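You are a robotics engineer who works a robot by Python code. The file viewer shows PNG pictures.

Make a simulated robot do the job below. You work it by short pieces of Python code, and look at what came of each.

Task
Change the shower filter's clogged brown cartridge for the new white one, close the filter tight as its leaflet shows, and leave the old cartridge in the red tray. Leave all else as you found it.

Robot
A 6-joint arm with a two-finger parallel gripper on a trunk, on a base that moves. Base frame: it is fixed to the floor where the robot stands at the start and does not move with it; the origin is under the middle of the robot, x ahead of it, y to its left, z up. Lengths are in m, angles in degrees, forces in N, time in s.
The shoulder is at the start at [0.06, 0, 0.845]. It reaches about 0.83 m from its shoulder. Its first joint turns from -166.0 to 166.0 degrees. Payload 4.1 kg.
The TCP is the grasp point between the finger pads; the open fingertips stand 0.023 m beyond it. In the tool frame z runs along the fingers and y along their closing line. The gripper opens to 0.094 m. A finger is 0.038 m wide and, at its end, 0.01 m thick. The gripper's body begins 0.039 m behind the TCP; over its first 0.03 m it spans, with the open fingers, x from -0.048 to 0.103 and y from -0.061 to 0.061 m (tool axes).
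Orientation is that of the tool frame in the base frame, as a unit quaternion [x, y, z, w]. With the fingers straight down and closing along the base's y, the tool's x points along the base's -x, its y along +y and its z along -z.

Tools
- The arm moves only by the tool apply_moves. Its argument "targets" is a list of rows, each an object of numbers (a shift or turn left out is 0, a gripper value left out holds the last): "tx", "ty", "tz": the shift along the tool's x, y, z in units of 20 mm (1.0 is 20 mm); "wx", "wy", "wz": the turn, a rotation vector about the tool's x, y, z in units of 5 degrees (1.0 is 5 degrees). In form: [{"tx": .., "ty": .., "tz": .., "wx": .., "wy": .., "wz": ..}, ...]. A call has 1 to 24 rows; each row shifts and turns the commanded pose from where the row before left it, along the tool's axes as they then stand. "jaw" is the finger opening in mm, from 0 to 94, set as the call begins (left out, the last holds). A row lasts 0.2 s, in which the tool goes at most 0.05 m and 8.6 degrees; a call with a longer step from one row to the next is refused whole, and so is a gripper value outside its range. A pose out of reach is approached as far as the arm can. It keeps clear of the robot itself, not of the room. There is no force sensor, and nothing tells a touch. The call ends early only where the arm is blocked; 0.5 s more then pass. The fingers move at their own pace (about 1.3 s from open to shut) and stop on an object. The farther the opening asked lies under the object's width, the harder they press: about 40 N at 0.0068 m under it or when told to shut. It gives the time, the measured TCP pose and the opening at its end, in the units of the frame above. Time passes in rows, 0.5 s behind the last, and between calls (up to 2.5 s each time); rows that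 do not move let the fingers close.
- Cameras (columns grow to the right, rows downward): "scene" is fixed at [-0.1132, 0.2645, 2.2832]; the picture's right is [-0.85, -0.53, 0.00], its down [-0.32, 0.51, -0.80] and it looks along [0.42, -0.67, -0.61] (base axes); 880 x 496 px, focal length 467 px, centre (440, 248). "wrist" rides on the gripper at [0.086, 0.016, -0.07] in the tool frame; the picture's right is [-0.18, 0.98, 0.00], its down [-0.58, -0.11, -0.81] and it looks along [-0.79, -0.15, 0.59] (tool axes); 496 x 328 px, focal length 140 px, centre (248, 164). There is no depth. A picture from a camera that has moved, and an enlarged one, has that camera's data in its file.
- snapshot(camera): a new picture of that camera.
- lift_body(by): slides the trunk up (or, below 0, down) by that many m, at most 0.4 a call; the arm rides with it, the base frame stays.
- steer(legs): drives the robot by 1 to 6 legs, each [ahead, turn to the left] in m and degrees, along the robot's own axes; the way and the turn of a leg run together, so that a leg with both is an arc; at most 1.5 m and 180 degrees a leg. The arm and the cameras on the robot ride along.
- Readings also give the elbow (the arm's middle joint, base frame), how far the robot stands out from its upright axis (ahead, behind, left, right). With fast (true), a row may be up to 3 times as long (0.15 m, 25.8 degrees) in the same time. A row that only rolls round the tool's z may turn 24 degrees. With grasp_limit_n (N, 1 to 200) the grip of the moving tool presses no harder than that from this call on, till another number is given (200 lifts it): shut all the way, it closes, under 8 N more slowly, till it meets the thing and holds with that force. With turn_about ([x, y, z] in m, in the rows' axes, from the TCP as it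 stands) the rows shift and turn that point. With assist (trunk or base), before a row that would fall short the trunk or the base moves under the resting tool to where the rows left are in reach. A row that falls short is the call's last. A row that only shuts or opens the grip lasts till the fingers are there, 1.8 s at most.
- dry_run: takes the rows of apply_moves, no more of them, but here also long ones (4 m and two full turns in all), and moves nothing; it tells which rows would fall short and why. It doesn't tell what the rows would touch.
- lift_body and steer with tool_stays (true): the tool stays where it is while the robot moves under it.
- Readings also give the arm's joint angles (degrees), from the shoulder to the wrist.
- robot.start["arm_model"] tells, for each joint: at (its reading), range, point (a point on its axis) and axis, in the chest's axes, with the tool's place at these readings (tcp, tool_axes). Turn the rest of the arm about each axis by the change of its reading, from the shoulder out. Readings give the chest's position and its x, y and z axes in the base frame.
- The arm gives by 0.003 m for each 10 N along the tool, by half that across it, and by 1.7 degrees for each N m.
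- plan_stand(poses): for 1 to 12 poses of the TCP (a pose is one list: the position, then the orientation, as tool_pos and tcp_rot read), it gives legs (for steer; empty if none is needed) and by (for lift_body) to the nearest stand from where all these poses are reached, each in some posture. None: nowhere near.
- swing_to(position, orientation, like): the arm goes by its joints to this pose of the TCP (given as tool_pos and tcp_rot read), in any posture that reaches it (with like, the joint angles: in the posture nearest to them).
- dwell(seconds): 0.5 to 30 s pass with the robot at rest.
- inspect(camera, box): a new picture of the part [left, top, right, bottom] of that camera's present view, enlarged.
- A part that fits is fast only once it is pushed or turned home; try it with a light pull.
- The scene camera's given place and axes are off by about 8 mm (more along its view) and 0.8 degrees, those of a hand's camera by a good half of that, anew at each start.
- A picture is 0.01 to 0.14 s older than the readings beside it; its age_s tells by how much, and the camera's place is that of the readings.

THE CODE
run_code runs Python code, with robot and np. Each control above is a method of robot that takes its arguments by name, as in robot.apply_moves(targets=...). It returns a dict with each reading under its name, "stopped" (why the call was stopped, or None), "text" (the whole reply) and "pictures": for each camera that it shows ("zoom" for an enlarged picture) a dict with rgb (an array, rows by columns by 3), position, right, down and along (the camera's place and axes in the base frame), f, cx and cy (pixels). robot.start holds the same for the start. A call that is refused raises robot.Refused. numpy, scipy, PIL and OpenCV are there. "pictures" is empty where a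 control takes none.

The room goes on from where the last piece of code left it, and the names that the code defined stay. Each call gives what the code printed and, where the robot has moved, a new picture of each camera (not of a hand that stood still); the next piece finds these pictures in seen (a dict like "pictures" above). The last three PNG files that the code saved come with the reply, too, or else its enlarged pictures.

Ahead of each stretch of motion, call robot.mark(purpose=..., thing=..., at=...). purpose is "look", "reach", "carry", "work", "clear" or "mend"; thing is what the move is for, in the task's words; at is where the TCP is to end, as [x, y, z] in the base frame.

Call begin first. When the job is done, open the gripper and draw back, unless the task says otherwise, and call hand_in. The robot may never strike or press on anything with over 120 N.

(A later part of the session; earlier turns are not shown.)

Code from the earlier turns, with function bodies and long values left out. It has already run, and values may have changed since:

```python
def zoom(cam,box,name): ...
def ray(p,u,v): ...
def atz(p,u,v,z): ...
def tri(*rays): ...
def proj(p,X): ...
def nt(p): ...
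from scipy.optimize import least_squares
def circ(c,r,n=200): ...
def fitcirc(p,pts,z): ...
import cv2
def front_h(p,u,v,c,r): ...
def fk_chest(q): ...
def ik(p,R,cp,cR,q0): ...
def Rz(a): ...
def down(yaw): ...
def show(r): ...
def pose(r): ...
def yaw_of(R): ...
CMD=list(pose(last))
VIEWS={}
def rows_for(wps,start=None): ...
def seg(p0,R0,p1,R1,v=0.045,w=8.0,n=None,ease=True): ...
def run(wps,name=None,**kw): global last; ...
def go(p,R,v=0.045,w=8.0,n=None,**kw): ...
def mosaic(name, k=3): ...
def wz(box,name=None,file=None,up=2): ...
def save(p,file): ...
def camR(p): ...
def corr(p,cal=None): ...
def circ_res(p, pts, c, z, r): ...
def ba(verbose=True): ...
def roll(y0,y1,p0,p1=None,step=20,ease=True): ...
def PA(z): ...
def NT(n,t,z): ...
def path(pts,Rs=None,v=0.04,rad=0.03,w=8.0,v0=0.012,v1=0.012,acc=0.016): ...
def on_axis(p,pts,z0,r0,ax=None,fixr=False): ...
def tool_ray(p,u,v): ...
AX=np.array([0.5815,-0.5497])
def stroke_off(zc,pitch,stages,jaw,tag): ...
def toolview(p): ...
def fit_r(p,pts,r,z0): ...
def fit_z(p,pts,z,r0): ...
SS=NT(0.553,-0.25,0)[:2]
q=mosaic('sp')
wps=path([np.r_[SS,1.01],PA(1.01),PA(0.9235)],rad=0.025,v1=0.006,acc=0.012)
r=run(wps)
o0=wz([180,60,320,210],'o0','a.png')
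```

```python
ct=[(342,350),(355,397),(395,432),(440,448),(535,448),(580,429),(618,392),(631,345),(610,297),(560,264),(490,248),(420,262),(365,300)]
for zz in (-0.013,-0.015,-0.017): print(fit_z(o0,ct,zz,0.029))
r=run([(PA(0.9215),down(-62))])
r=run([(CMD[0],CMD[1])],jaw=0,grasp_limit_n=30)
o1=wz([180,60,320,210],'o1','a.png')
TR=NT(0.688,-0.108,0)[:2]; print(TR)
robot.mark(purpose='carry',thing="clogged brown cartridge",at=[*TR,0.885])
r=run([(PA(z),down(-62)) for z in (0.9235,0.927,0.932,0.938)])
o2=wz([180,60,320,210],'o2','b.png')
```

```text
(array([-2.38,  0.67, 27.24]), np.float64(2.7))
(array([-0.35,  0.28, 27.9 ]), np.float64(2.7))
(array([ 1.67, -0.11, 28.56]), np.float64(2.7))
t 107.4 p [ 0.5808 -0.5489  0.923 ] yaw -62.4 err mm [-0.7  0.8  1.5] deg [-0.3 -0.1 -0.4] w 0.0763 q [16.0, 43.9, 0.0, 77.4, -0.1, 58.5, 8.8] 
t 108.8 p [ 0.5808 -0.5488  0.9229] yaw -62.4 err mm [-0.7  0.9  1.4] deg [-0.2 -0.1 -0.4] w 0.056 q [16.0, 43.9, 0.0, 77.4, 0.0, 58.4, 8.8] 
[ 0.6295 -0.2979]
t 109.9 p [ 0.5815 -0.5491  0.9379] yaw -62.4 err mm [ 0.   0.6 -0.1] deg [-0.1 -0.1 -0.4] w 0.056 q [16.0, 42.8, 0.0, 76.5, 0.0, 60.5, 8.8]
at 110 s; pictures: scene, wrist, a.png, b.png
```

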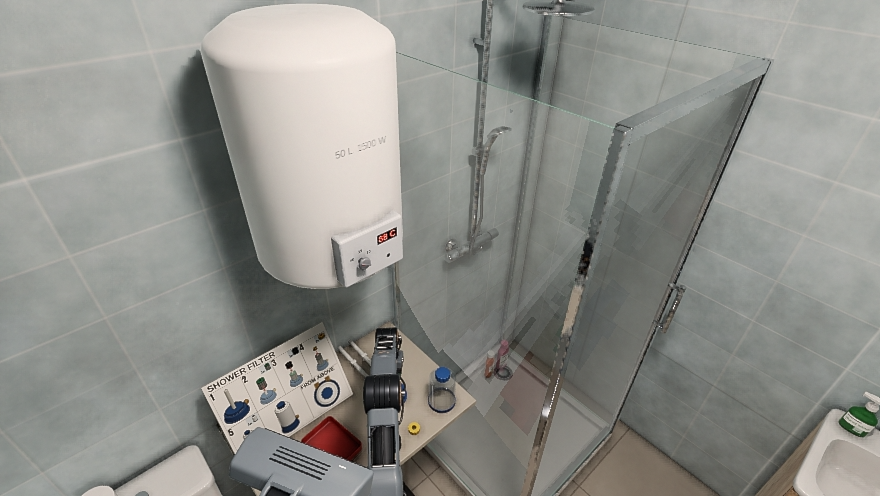

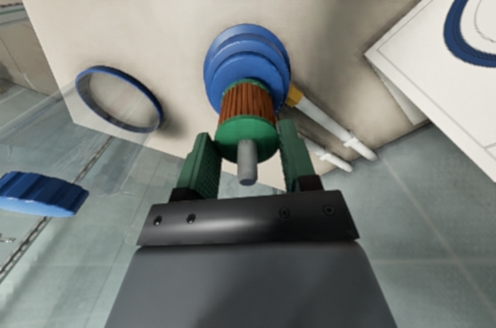

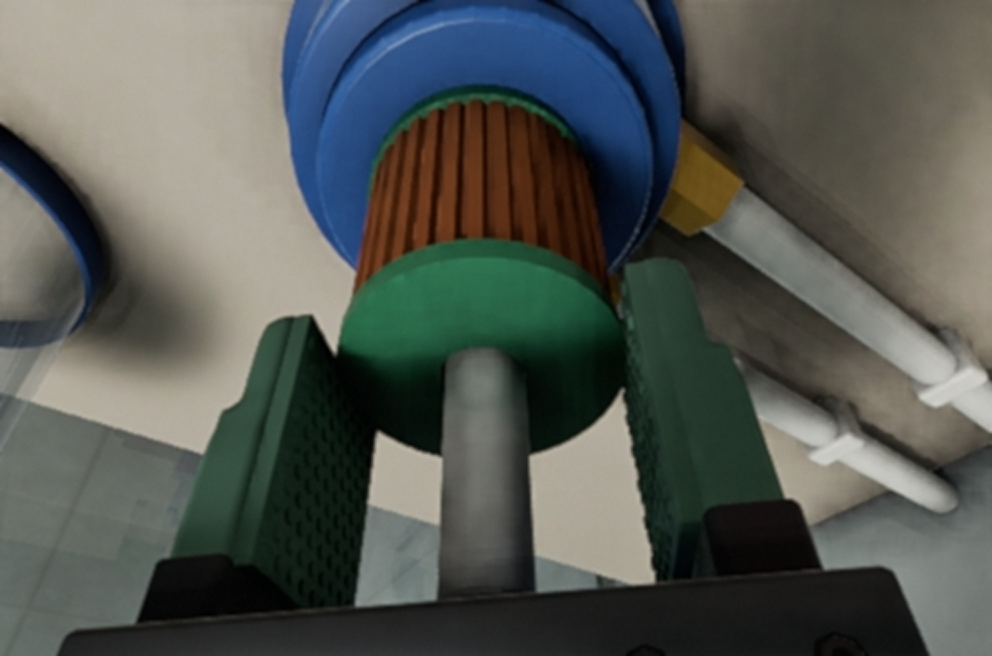

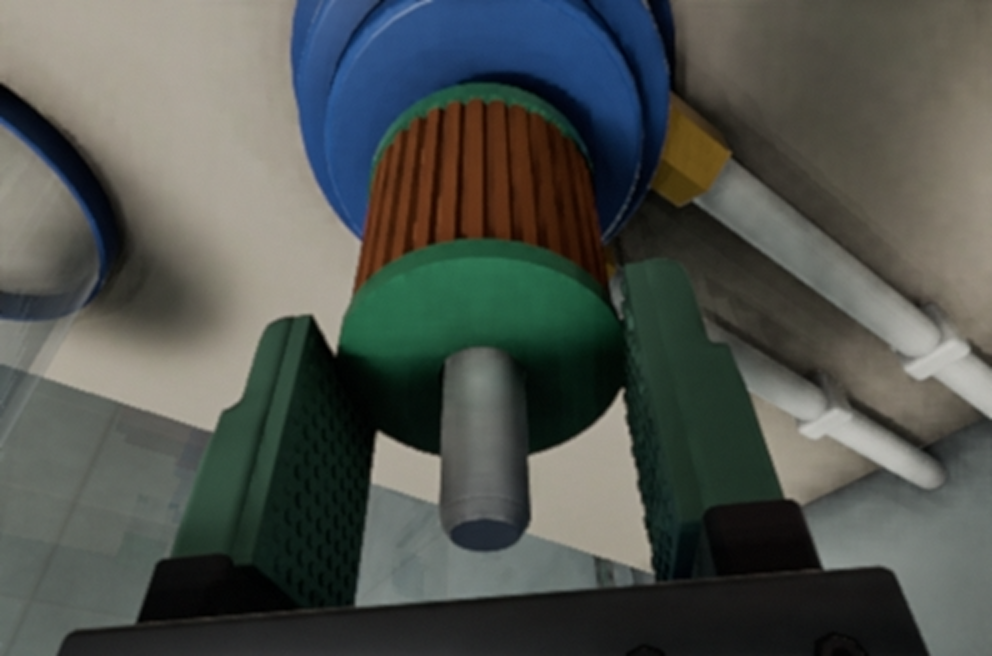

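```python
TR=NT(0.687,-0.104,0)[:2]
wps=path([PA(1.07),np.r_[TR,1.04],np.r_[TR,0.90]],rad=0.025,v0=0.008,acc=0.008,v=0.036,v1=0.008)
r=run(wps)
t0=mosaic('t0'); save(t0,'a.png')
```

```text
t 114.0 p [ 0.6297 -0.2945  0.9004] yaw -62.4 err mm [ 0.  -0.8  0.4] deg [-0.2 -0.1 -0.4] w 0.056 q [-11.1, 26.2, 0.0, 112.9, -0.2, 40.8, 36.0]
at 114 s; pictures: scene, wrist, a.png
```

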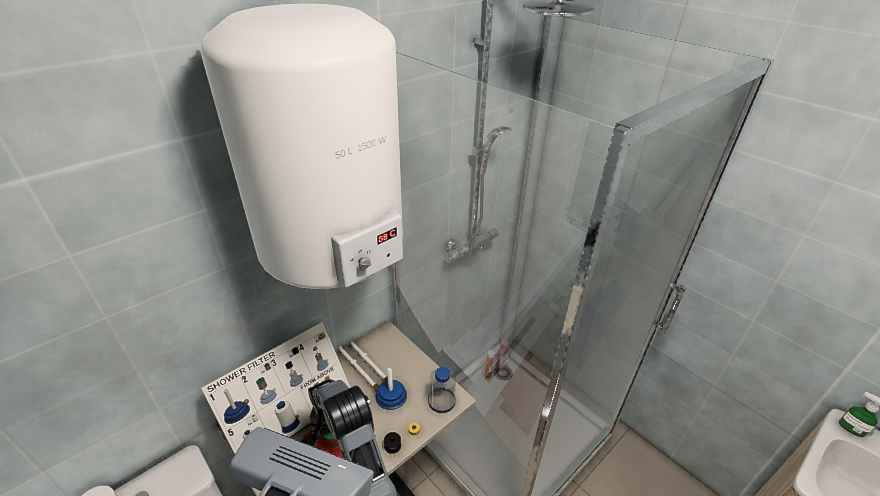

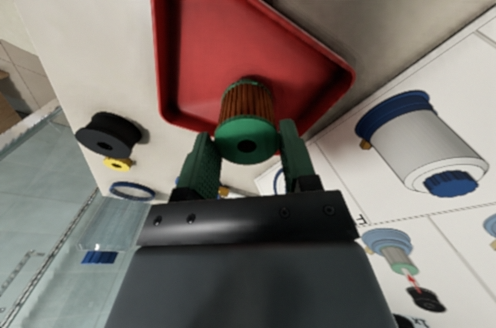

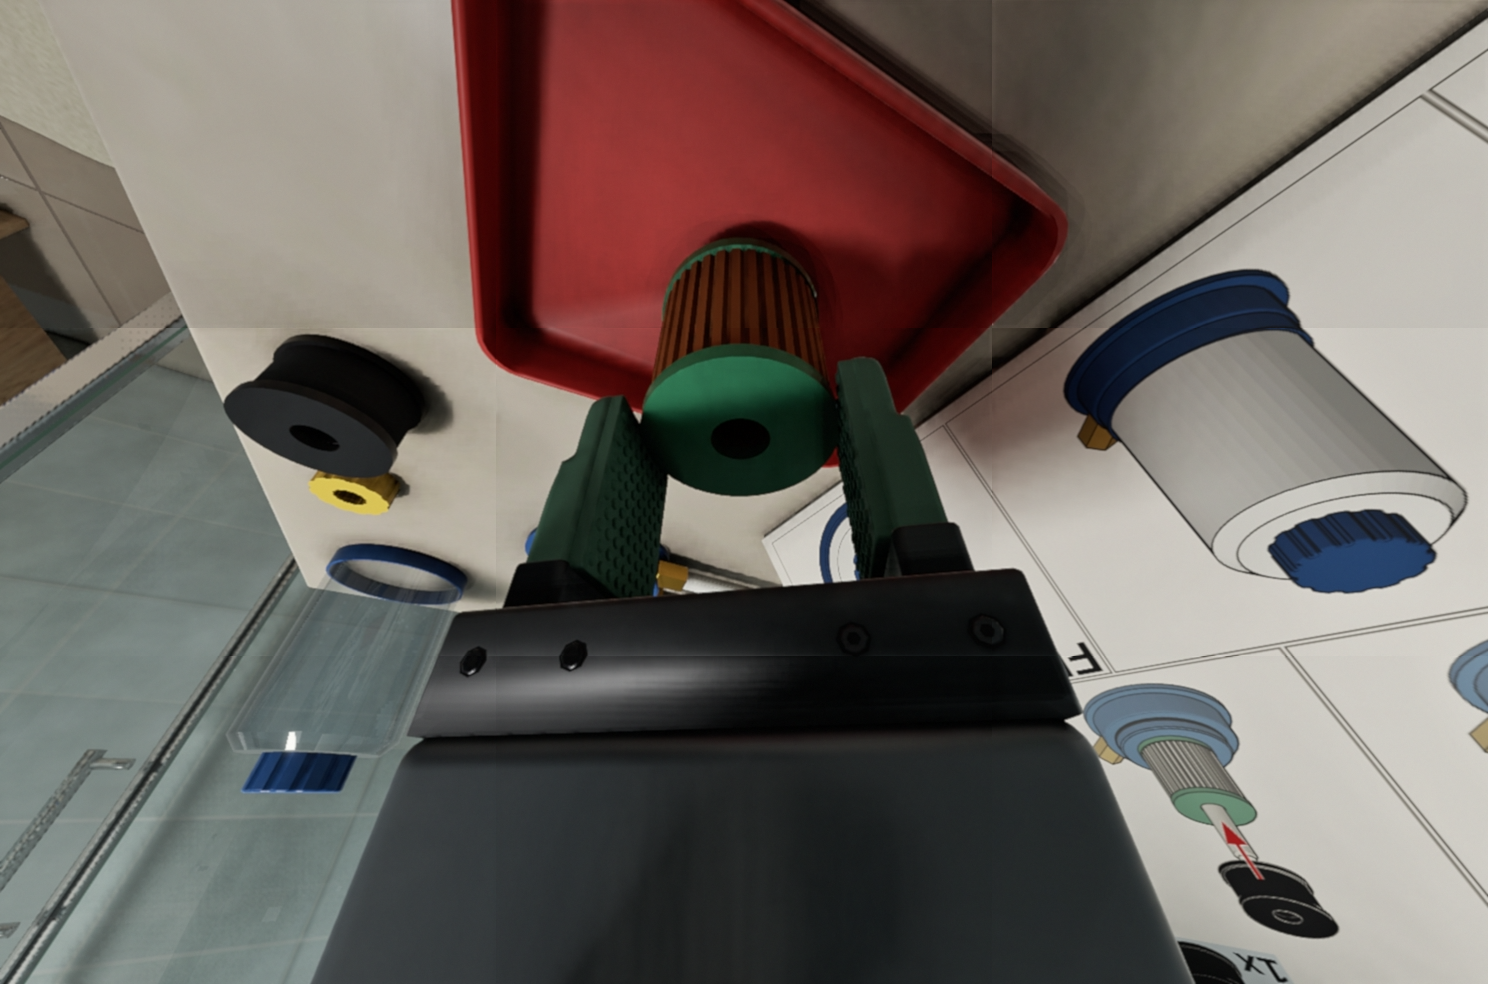

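```python
oref=wz([203,70,293,175],'oref','a.png')
r=go(np.r_[TR,0.879],CMD[1],v=0.007)
while r['tool_pos'][2]-CMD[0][2]<0.0025 and CMD[0][2]>0.868:
    r=go(CMD[0]-[0,0,0.003],CMD[1],n=1)
wz([203,70,293,175],'o5','b.png'); zoom('scene',[365,355,425,415],'c.png');
```

```text
t 115.1 p [ 0.6286 -0.2946  0.8831] yaw -62.4 err mm [-1.1 -0.9  4.1] deg [-0.3 -0.2 -0.4] w 0.056 q [-11.1, 28.5, 0.0, 112.9, -0.2, 38.5, 36.0]
at 115 s; pictures: scene, wrist, a.png, b.png, c.png
```

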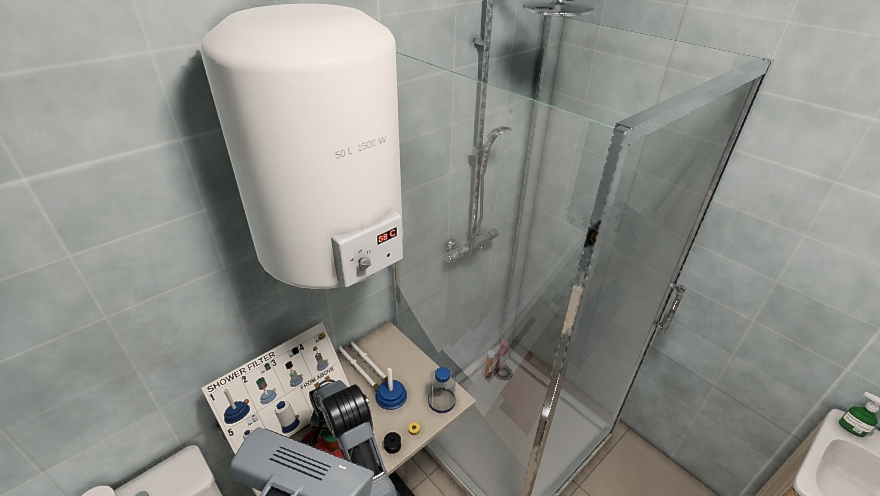

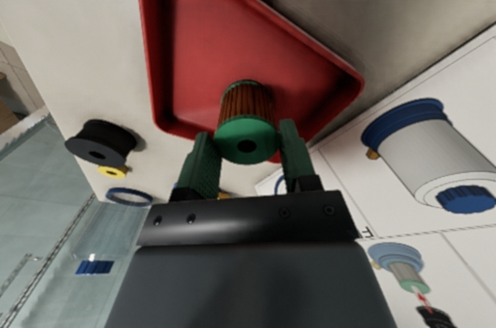

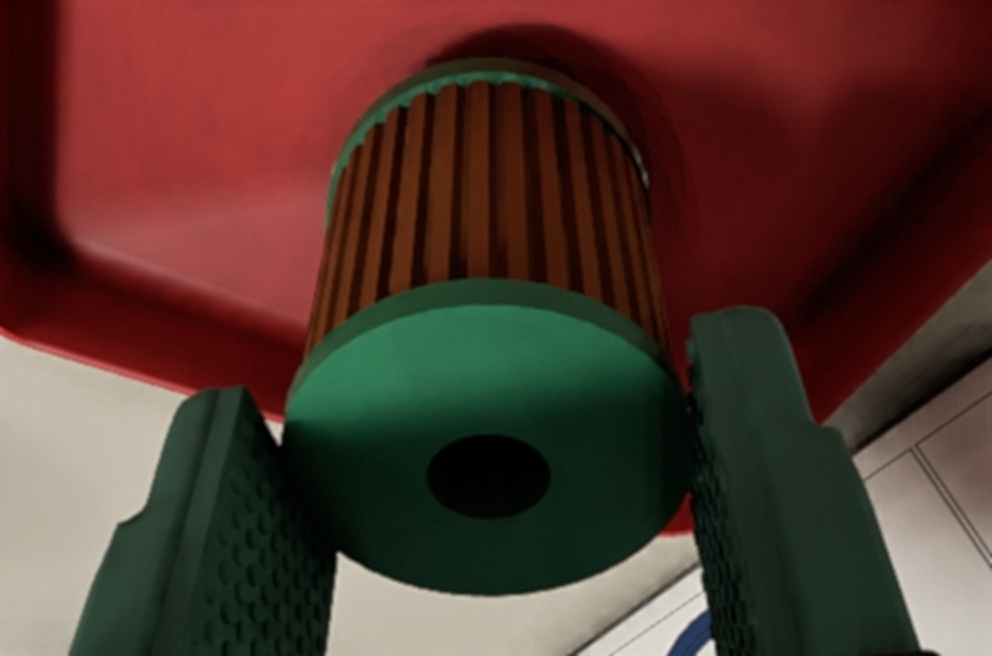

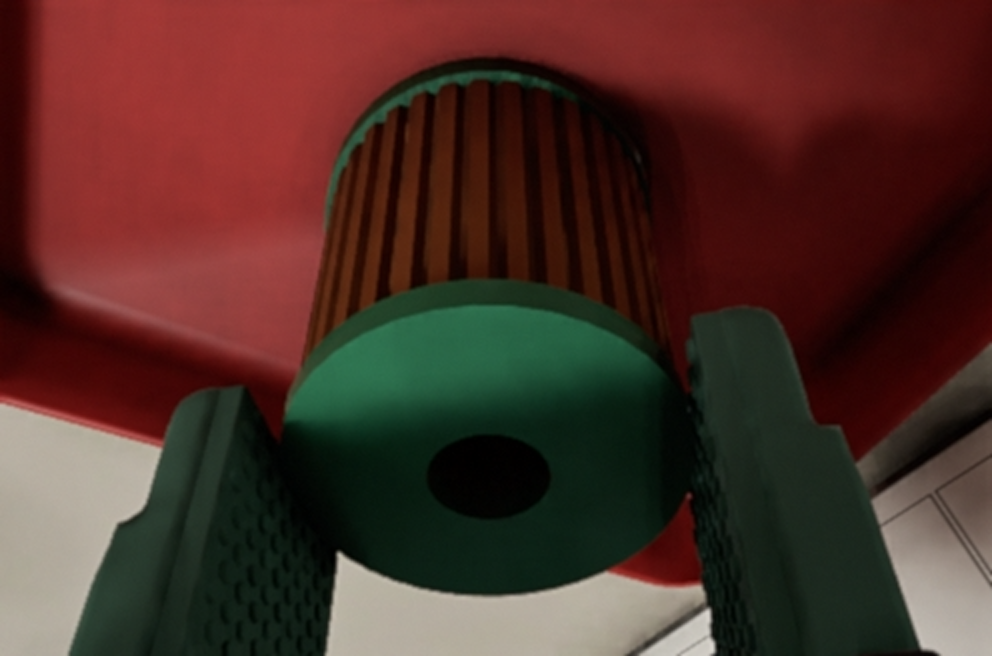

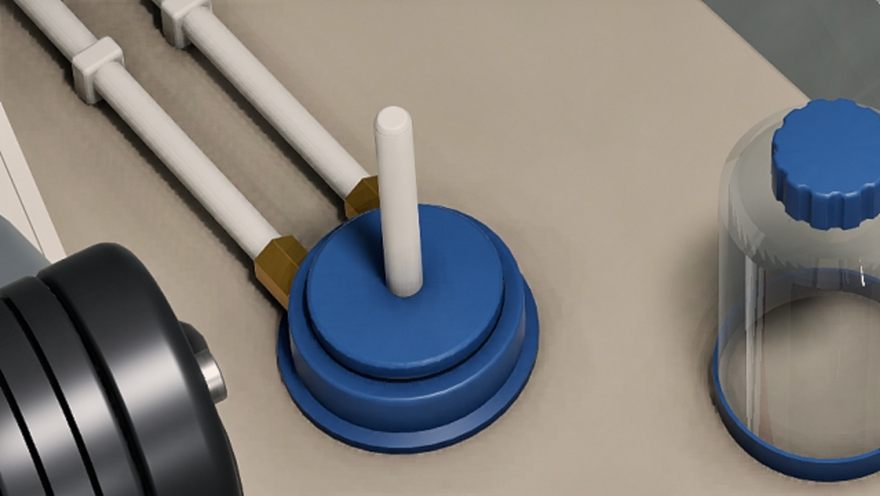

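```python
robot.mark(purpose='clear',thing="clogged brown cartridge",at=[*TR,0.93])
r=run([(np.r_[TR,0.882],CMD[1])]*3,jaw=80)
NC=np.array([0.651,-0.109])
robot.mark(purpose='reach',thing="new white cartridge",at=[*NC,0.878])
wps=path([np.r_[TR,0.935],np.r_[NC,0.935],np.r_[NC,0.908]],rad=0.02,v1=0.008)
r=run(wps)
w0=wz([203,50,293,155],'w0','a.png')
```

```text
t 116.0 p [ 0.63   -0.2943  0.8819] yaw -62.4 err mm [ 0.3 -0.6 -0.1] deg [-0.3 -0.2 -0.4] w 0.08 q [-11.1, 28.4, 0.0, 113.1, -0.3, 38.3, 36.0] 
t 118.0 p [ 0.6506 -0.1082  0.9095] yaw -62.4 err mm [-0.4  0.8  1.5] deg [-0.4 -0.2 -0.4] w 0.08 q [-37.3, 21.8, 0.0, 117.8, -0.4, 40.3, 62.4]
at 118 s; pictures: scene, wrist, a.png
```

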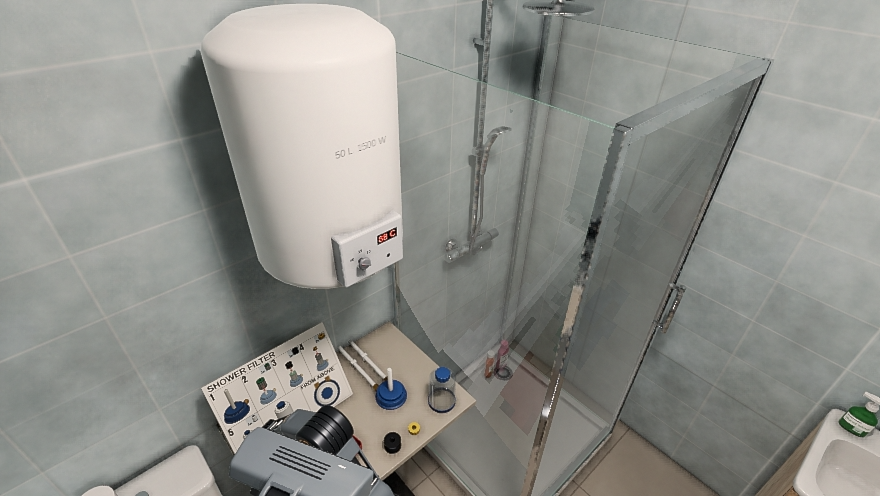

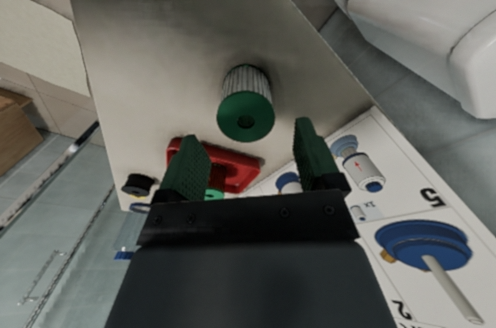

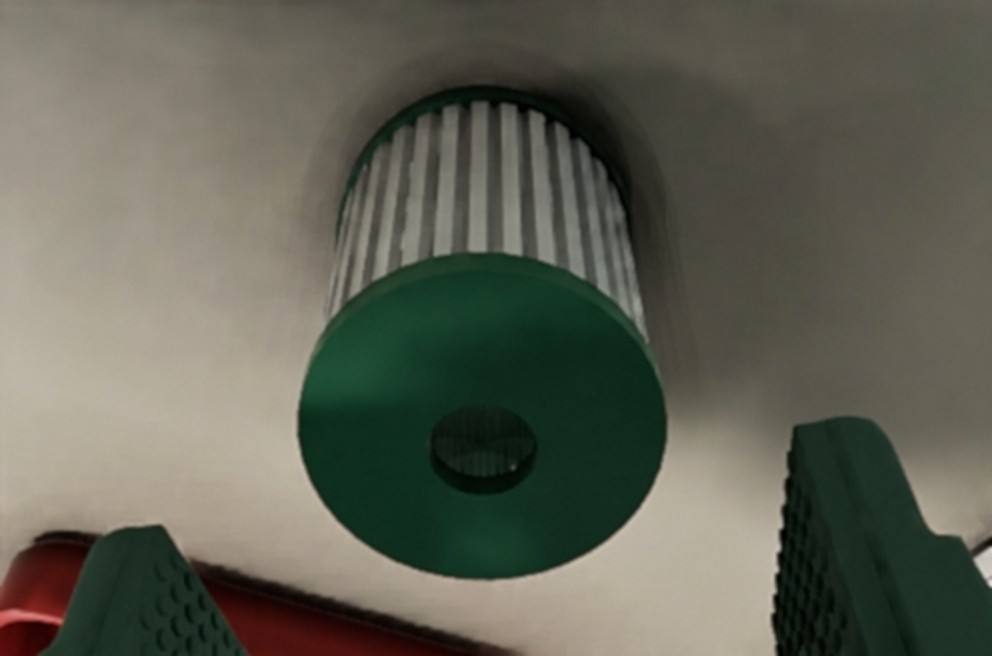

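```python
from scipy.ndimage import map_coordinates, gaussian_filter
def edge_fit(p,c0,r,arcs,fix=None,search=10,draw=None,it=3):
    """circle (x,y,z) in the tool view; arcs in degrees (0 = far side from camera); fix: None (r fixed) or 'z'"""
    q=toolview(p); im=gaussian_filter(p['rgb'].astype(float),(1.5,1.5,0)); c=np.array(c0,float)
    ang=np.radians(np.concatenate([np.arange(a0,a1+1e-6,4) for a0,a1 in arcs]))
    for k in range(it):
        f=lambda A: proj(q,np.stack([c[0]+r*np.cos(A),c[1]+r*np.sin(A),np.full(len(A),c[2])],1))
        uv=f(ang);t=f(ang+1e-3)-uv;t/=np.linalg.norm(t,axis=1)[:,None];nn=np.stack([t[:,1],-t[:,0]],1)
        s=np.arange(-search,search+.01,.25);pts=[]
        for u,n_ in zip(uv,nn):
            xy=u+s[:,None]*n_;pr=np.stack([map_coordinates(im[...,ch],[xy[:,1]-.5,xy[:,0]-.5],order=1,mode='nearest') for ch in range(3)],1)
            g=np.linalg.norm(np.gradient(np.sqrt(pr+4),axis=0),axis=1); pts.append(xy[np.argmax(g)])
        if fix=='z':
            so=least_squares(lambda x:circ_res(q,pts,x[:2],c[2],x[2]),[c[0],c[1],r],x_scale=1e-3,loss='cauchy',f_scale=.7);c[:2]=so.x[:2];r=so.x[2]
        else:
            so=least_squares(lambda x:circ_res(q,pts,x[:2],x[2],r),c,x_scale=1e-3,loss='cauchy',f_scale=.7);c=so.x
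        search=max(4,search*.6)
    if draw is not None:
        for u,v in pts: cv2.circle(draw,(int(u),int(v)),2,(255,0,255),-1)
    return np.r_[c,r]*1000,round(float(np.median(np.abs(so.fun))),2)
d1=oref['rgb'].copy();d2=w0['rgb'].copy()
print('old top',edge_fit(oref,(0,0,-.0135),.028,[(-45,45)],fix='z',draw=d1))
print('old hole',edge_fit(oref,(0,0,-.0135),.0085,[(0,359)],fix='z',draw=d1))
print('old lower band edge',fit_r(oref,[(303,360),(350,315),(420,285),(490,277),(560,287),(630,322),(668,358)],.028,-.018))
print('old bottom',fit_r(oref,[(333,170),(360,115),(420,70),(490,57),(560,72),(620,120),(648,180)],.028,-.07))
print('new top',edge_fit(w0,(0,0,-.045),.028,[(-110,110)],draw=d2,search=20))
for zz in (-0.043,-0.045,-0.047): print('new top',edge_fit(w0,(0,0,zz),.028,[(-110,110)],fix='z',search=20))
print('new bottom',fit_r(w0,[(338,215),(358,155),(410,103),(480,86),(550,100),(605,150),(630,205)],.028,-.1))
save(d1,'a.png');save(d2,'b.png')
```

```text
old top (array([ -2.0244,  -0.4727, -13.5   ,  27.9835]), 0.23)
old hole (array([ -1.351,  -0.51 , -13.5  ,   8.342]), 0.25)
old lower band edge (array([ -2.04,  -0.64, -17.95]), np.float64(0.9))
old bottom (array([ -2.84,  -0.32, -71.96]), np.float64(0.6))
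new top (array([ -3.8062,  -1.2528, -40.6385,  28.    ]), 0.33)
new top (array([ -2.069 ,  -1.6206, -43.    ,  28.5937]), 0.33)
new top (array([ -0.5809,  -1.9552, -45.    ,  29.0846]), 0.33)
new top (array([  0.9031,  -2.2811, -47.    ,  29.5811]), 0.26)
new bottom (array([ -5.74,  -0.88, -96.56]), np.float64(1.4))
at 118 s; pictures: a.png, b.png
```

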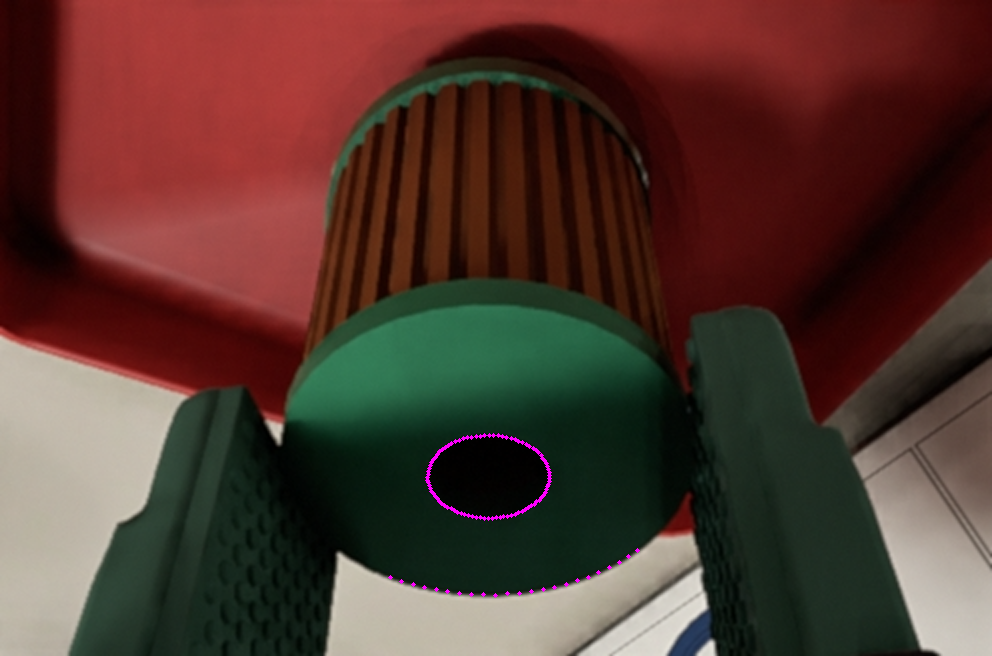

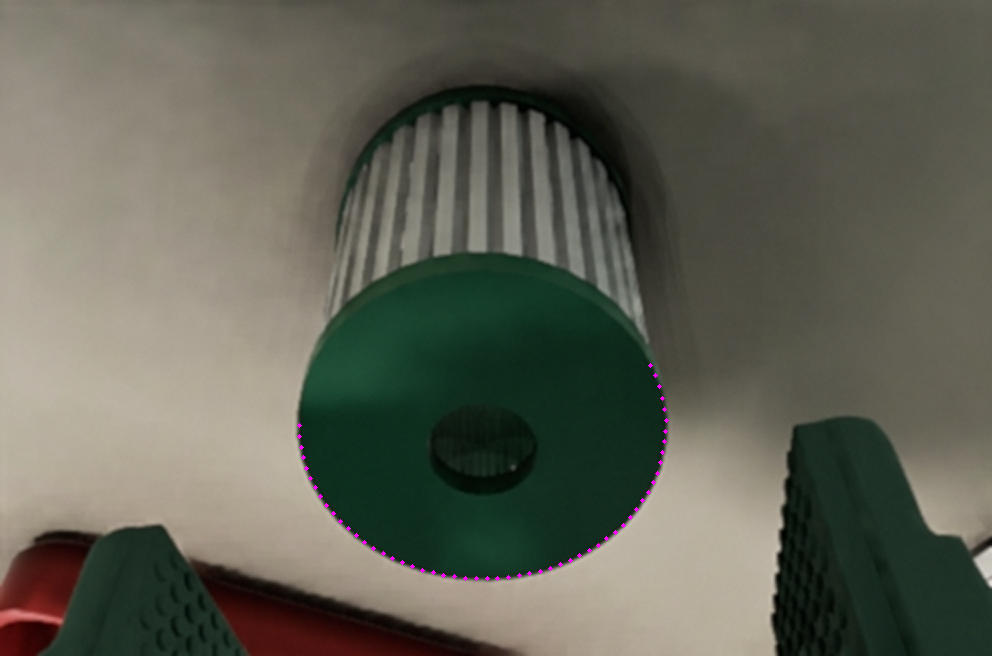

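```python
def tv(dx,dy,yaw=-62): return (Rz(yaw)@np.array([dx,dy,0]))[:2]/1000
NC2=NC+tv(-1.3,-1.0)
r=go(np.r_[NC2,0.8795],down(-62),v=0.012)
r=run([(CMD[0],CMD[1])],jaw=0,grasp_limit_n=30)
w1_=wz([203,70,293,175],'w1','a.png')
print('new hole',edge_fit(w1_,(-.001,0,-.0135),.0083,[(0,359)],fix='z'))
print('new rim',edge_fit(w1_,(-.001,0,-.0135),.028,[(-45,45)],fix='z'))
```

```text
t 119.0 p [ 0.6497 -0.1072  0.8792] yaw -62.4 err mm [ 0.2  1.1 -0.3] deg [-0.3 -0.2 -0.4] w 0.08 q [-37.5, 25.9, 0.0, 118.4, -0.4, 35.6, 62.6] 
t 120.6 p [ 0.6493 -0.1071  0.8791] yaw -62.2 err mm [-0.2  1.2 -0.4] deg [-0.2 -0.1 -0.2] w 0.0543 q [-37.5, 25.9, 0.0, 118.5, -0.5, 35.5, 62.3] 
new hole (array([ -0.8899,   0.2157, -13.5   ,   6.3763]), 1.74)
new rim (array([ -0.6191,  -0.837 , -13.5   ,  30.5059]), 0.32)
at 121 s; pictures: scene, wrist, a.png
```

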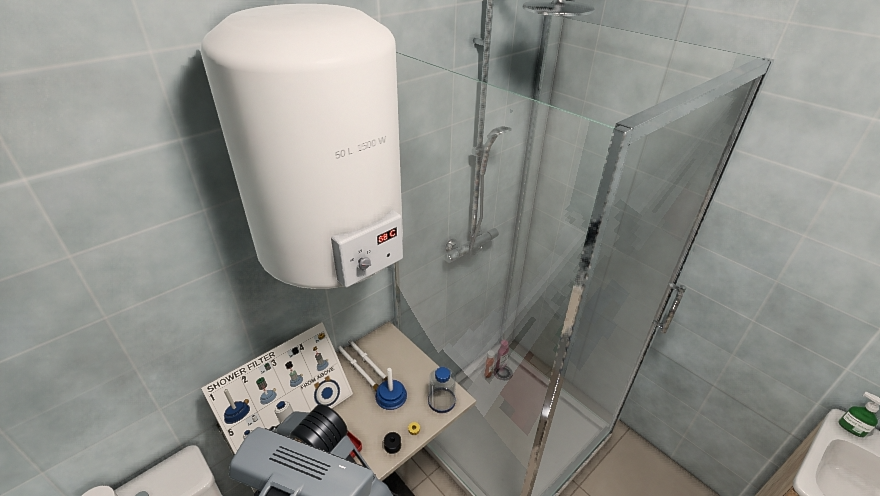

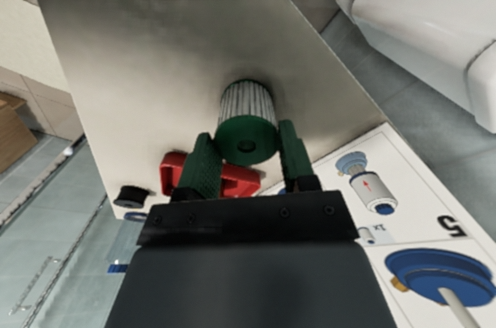

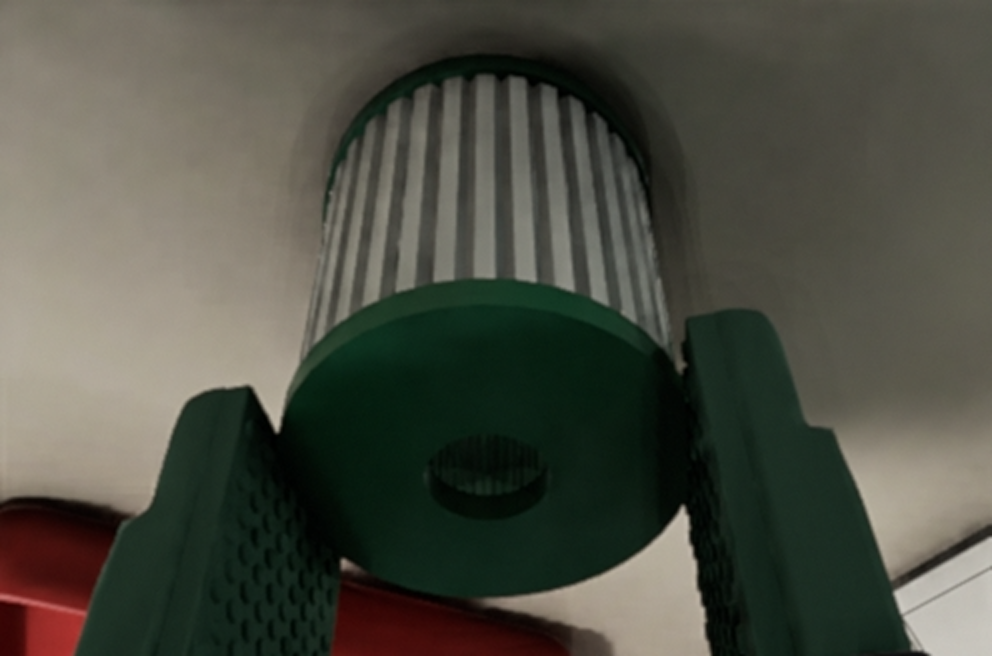

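```python
AXc=AX+tv(0,0.7)
robot.mark(purpose='carry',thing="new white cartridge",at=[*AXc,0.922])
wps=path([np.r_[NC2,0.96],np.r_[NC2*0.45+AXc*0.55,1.07],np.r_[AXc,1.07],np.r_[AXc,1.042]],rad=0.05,v0=0.01,acc=0.01,v=0.04,v1=0.006)
for p_,R_ in wps: print(p_,round(np.linalg.norm(p_[:2]-AX),3))
r=run(wps)
i0=wz([203,0,293,105],'i0','a.png'); i1=wz([203,70,293,175],'i1','b.png')
```

```text
[ 0.6495 -0.1083  0.8941] 0.447
[ 0.6495 -0.1083  0.9183] 0.447
[ 0.6484 -0.1155  0.9508] 0.439
[ 0.644  -0.1441  0.9762] 0.41
[ 0.6386 -0.1794  0.9922] 0.375
[ 0.6332 -0.2147  1.0082] 0.339
[ 0.6279 -0.25    1.0243] 0.303
[ 0.6225 -0.2854  1.0403] 0.267
[ 0.617  -0.3209  1.0558] 0.232
[ 0.6113 -0.3582  1.0661] 0.194
[ 0.6054 -0.3967  1.07  ] 0.155
[ 0.5995 -0.4354  1.07  ] 0.116
[ 0.5936 -0.4741  1.07  ] 0.077
[ 0.5879 -0.5118  1.07  ] 0.038
[ 0.5834 -0.5412  1.0692] 0.009
[ 0.5821 -0.5494  1.0527] 0.001
[ 0.5821 -0.5494  1.042 ] 0.001
t 124.4 p [ 0.5819 -0.5503  1.0424] yaw -62.0 err mm [-0.2 -0.9  0.4] deg [-0.  -0.3 -0. ] w 0.0543 q [16.0, 36.7, 0.0, 68.4, 0.1, 74.8, 8.3]
at 124 s; pictures: scene, wrist, a.png, b.png
```

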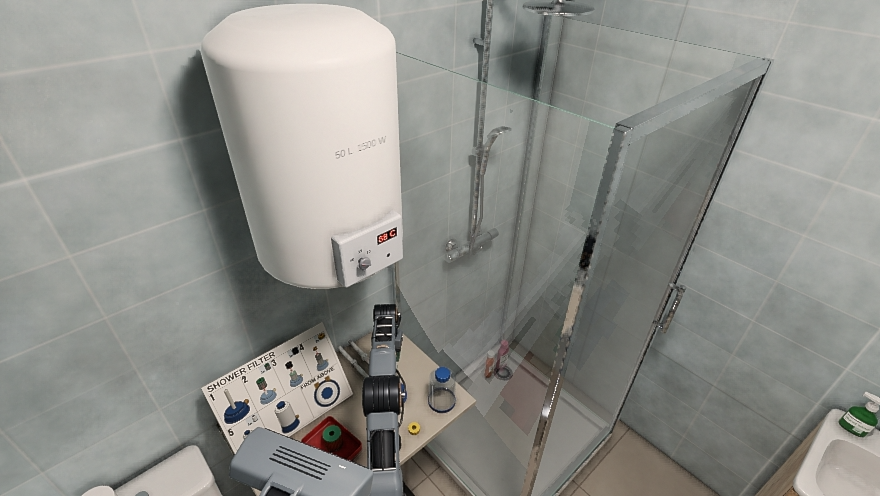

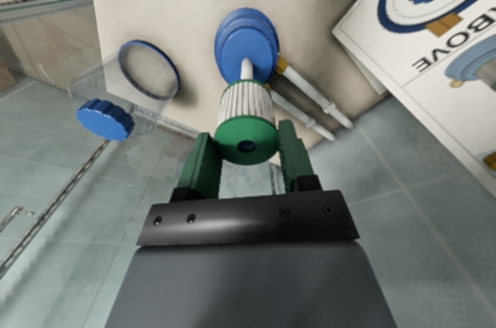

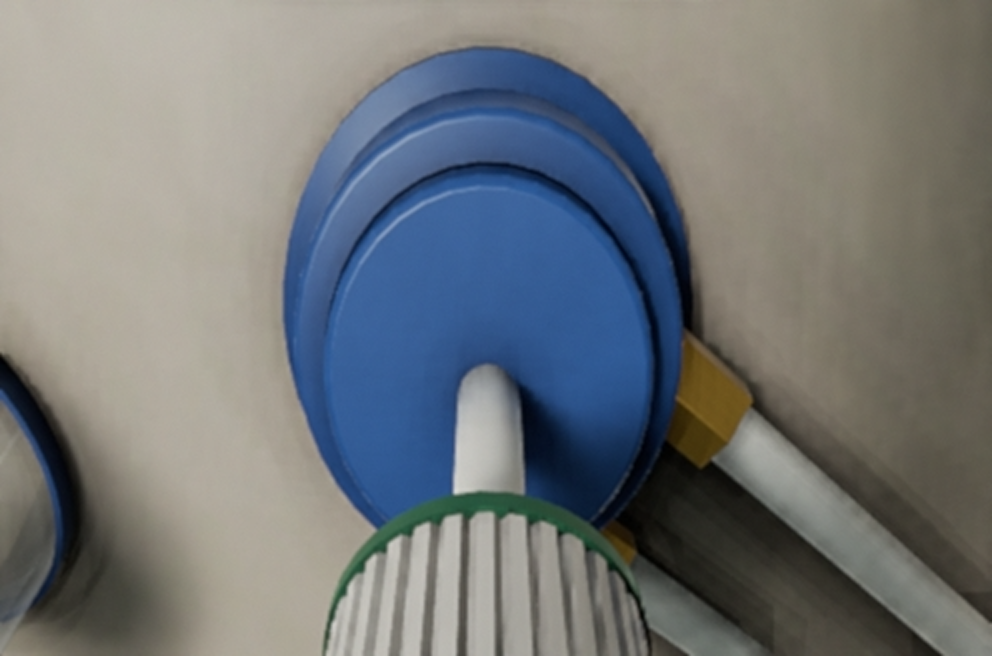

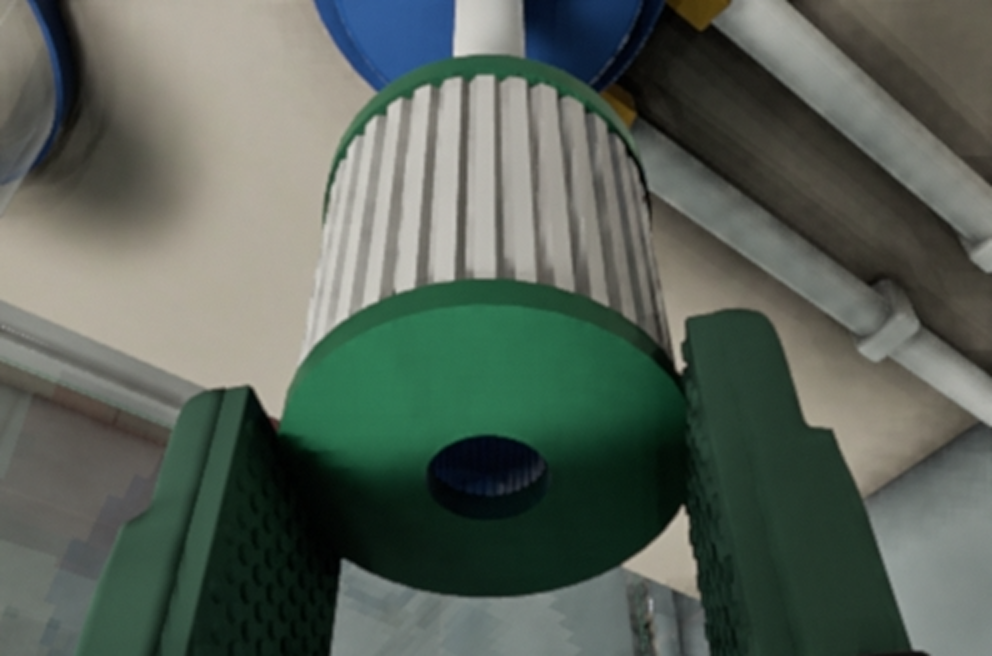

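```python
d1=i0['rgb'].copy()
print('boss now',edge_fit(i0,(-.001,0,-.1925),.0425,[(60,300)],fix='z',draw=d1,search=12))
print('post foot',atz(toolview(i0),487,364,-.1925)*1000)
for nm,zc in (('o1',.9215),('o2',.938),('p0',.985)):
    print(nm,edge_fit(VIEWS[nm],(-.001,0,.8495-zc),.0425,[(70,125),(235,290)] if nm=='o2' else [(80,280)],fix='z',search=8))
print('new bottom',edge_fit(i1,(-.002,0,-.072),.0281,[(110,160),(200,250)],fix='z'),'old',edge_fit(oref,(-.002,0,-.072),.0281,[(110,250)],fix='z'))
save(d1,'a.png')
```

```text
boss now (array([  -1.2873,   -0.2284, -192.5   ,   41.9225]), 1.66)
post foot [ -10.258     0.8891 -192.5   ]
o1 (array([ -2.1523,   2.5635, -72.    ,  41.0498]), 0.69)
o2 (array([  0.4009,  -0.9537, -88.5   ,  43.6947]), 0.52)
p0 (array([  -2.6312,    1.1852, -135.5   ,   41.9433]), 0.46)
new bottom (array([ -2.4089,   0.3068, -72.    ,  28.2215]), 0.55) old (array([ -3.6115,   0.0526, -72.    ,  27.1493]), 0.36)
at 124 s; pictures: a.png
```

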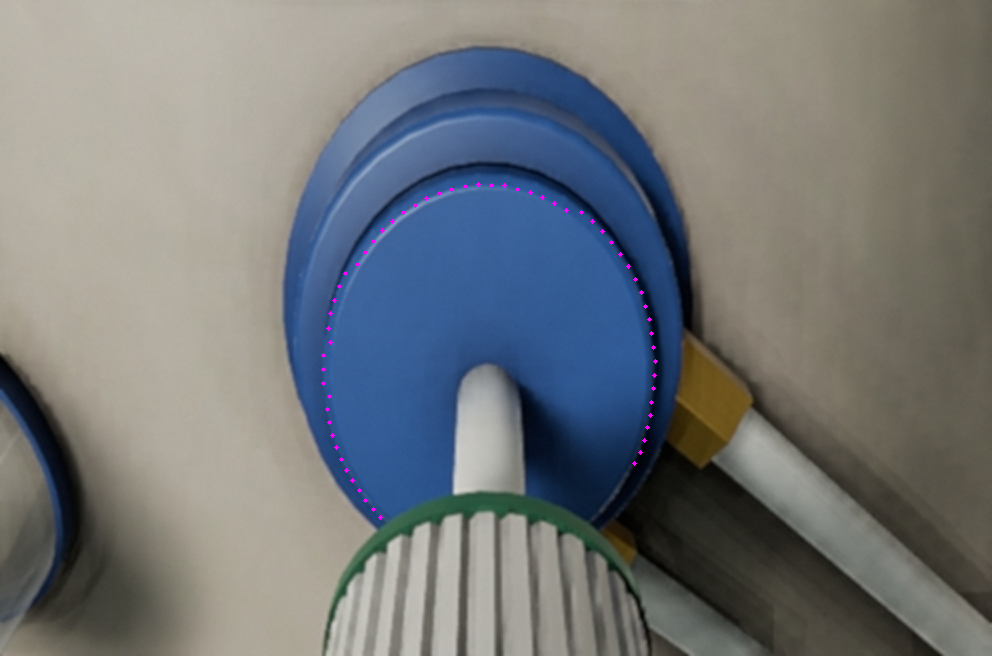

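```python
def PC(z): return np.r_[AXc,z]
r=go(PC(1.022),down(-62),v=0.005)
i2=wz([203,70,293,175],'i2','a.png')
if r['tool_pos'][2]-CMD[0][2]<0.003:
    r=go(PC(0.926),down(-62),v=0.016)
    i3=wz([180,60,320,210],'i3','b.png')
```

```text
t 126.2 p [ 0.5817 -0.5492  1.022 ] yaw -62.0 err mm [-0.4  0.2  0. ] deg [-0.1 -0.4 -0. ] w 0.0543 q [16.0, 37.2, 0.0, 71.0, 0.1, 71.6, 8.3] 
t 127.9 p [ 0.5812 -0.5496  0.9273] yaw -62.0 err mm [-0.9 -0.2  1.3] deg [-0.  -0.3 -0. ] w 0.0543 q [16.1, 43.8, 0.0, 76.9, 0.2, 59.3, 8.2]
at 128 s; pictures: scene, wrist, a.png, b.png
```

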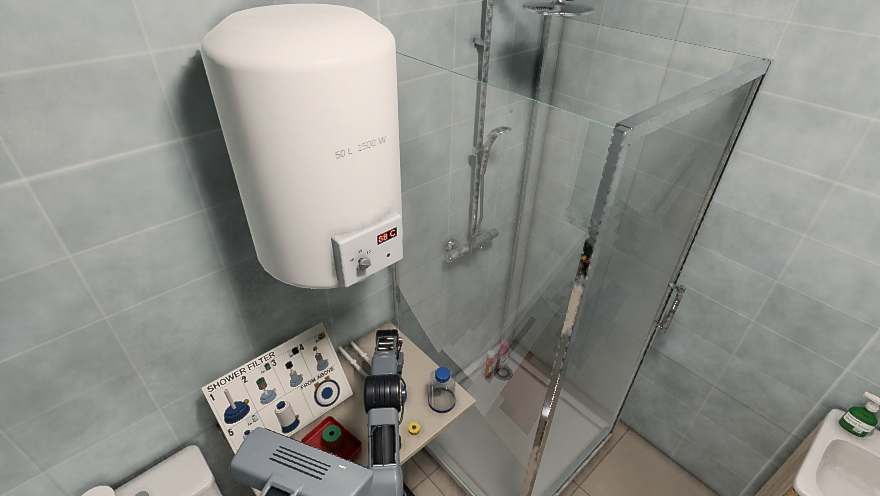

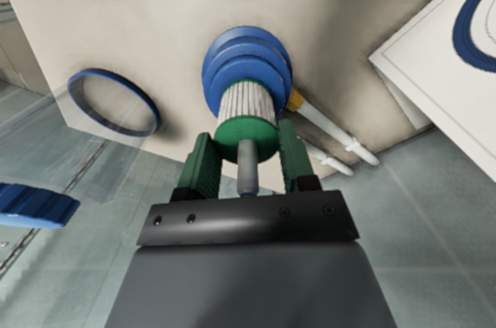

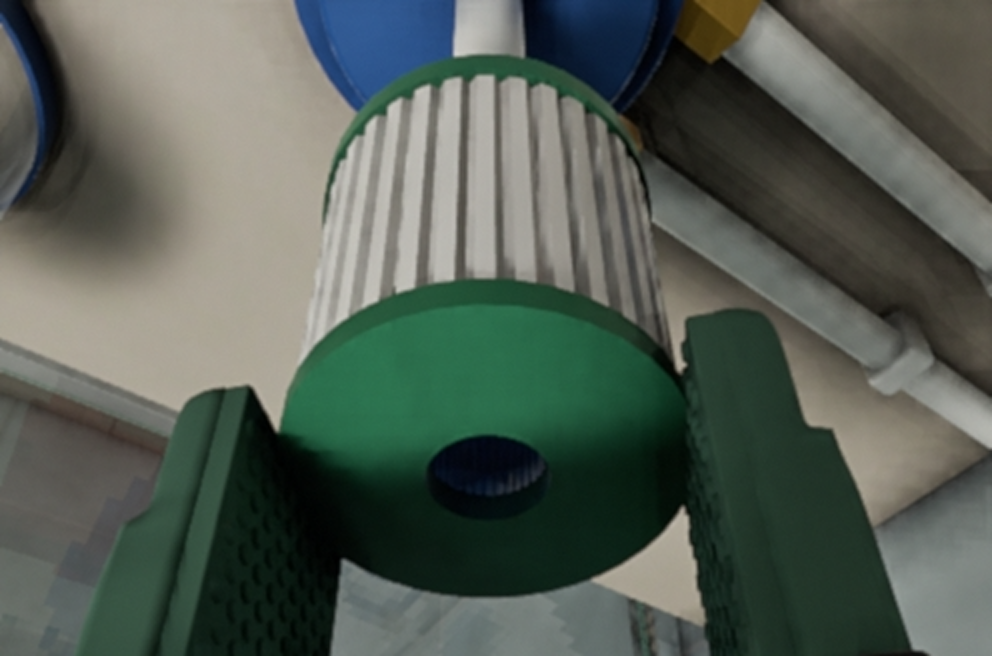

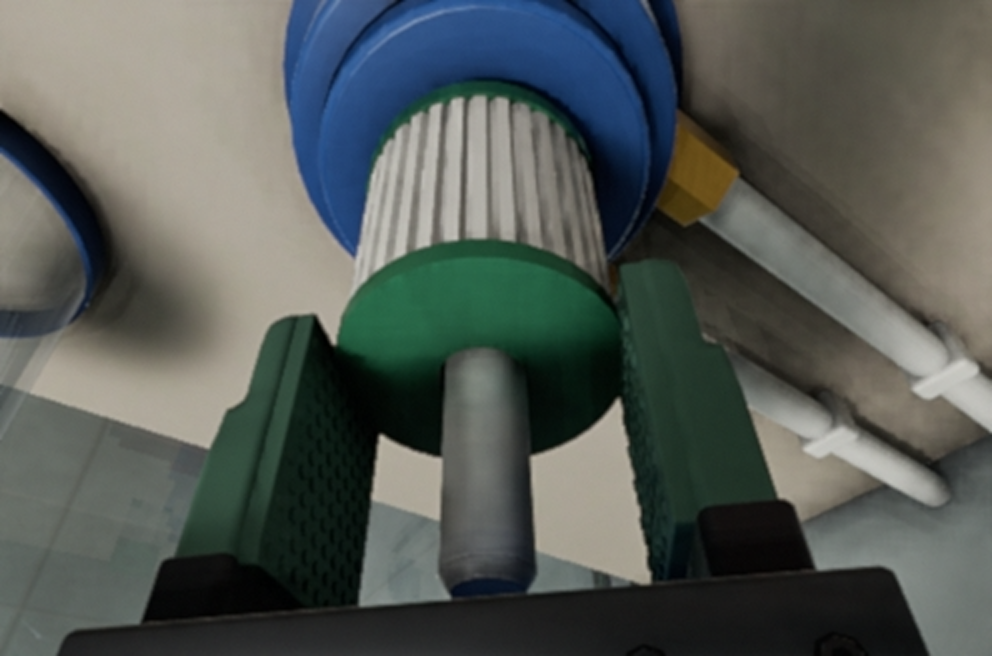

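```python
r=run([(PC(0.9225),down(-62)),(PC(0.9195),down(-62))])
i4=wz([180,60,320,210],'i4','a.png')
```

```text
t 128.5 p [ 0.5814 -0.5494  0.9217] yaw -62.0 err mm [-0.7 -0.   2.2] deg [-0.  -0.3 -0. ] w 0.0543 q [16.1, 44.3, 0.0, 77.0, 0.1, 58.6, 8.2]
at 128 s; pictures: scene, wrist, a.png
```

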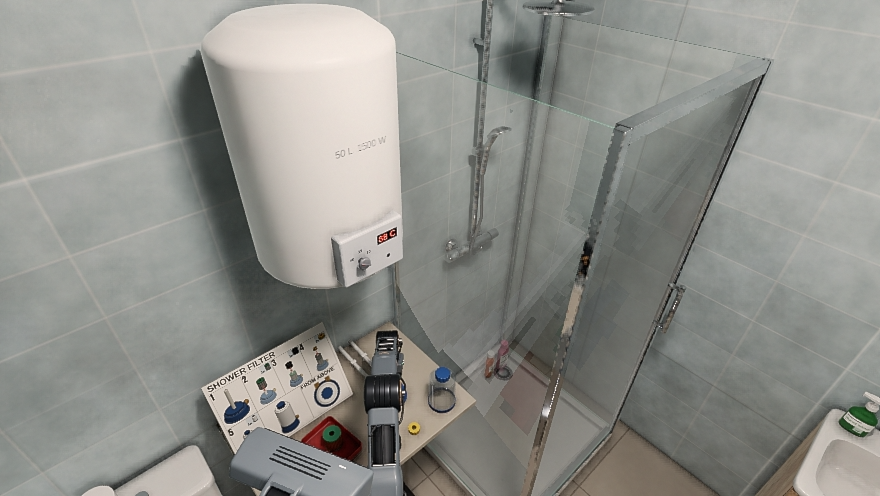

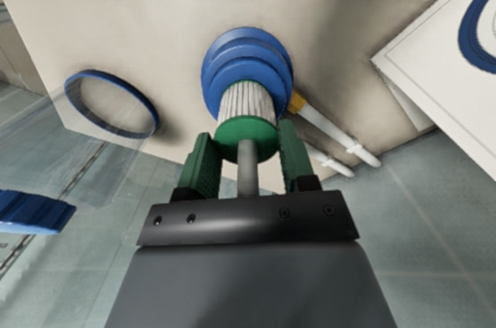

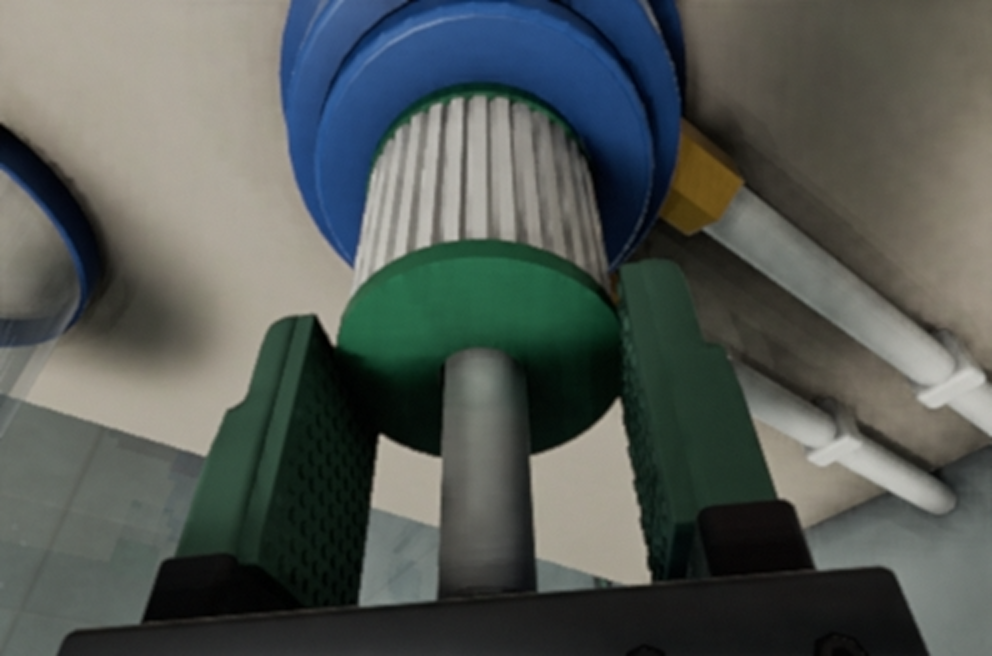

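```python
robot.mark(purpose='clear',thing="new white cartridge",at=[*AXc,1.0])
r=run([(PC(0.9215),down(-62))]*3,jaw=76)
robot.mark(purpose='reach',thing="black spacer",at=[*SS,0.828])
wps=path([PC(1.01),np.r_[SS,0.99],np.r_[SS,0.8280]],rad=0.022,v1=0.006,acc=0.012)
r=run(wps)
wz([180,90,320,200],'p5','a.png');
```

```text
t 129.1 p [ 0.5818 -0.5501  0.9227] yaw -62.0 err mm [-0.3 -0.7  1.2] deg [-0.1 -0.4 -0. ] w 0.0756 q [16.0, 43.9, 0.0, 77.4, 0.1, 58.5, 8.3] 
t 132.3 p [ 0.4596 -0.3962  0.8286] yaw -62.0 err mm [-0.3 -0.2  0.6] deg [-0.1 -0.4 -0. ] w 0.0756 q [17.1, 29.1, 0.0, 127.0, 0.3, 23.7, 7.0]
at 132 s; pictures: scene, wrist, a.png
```

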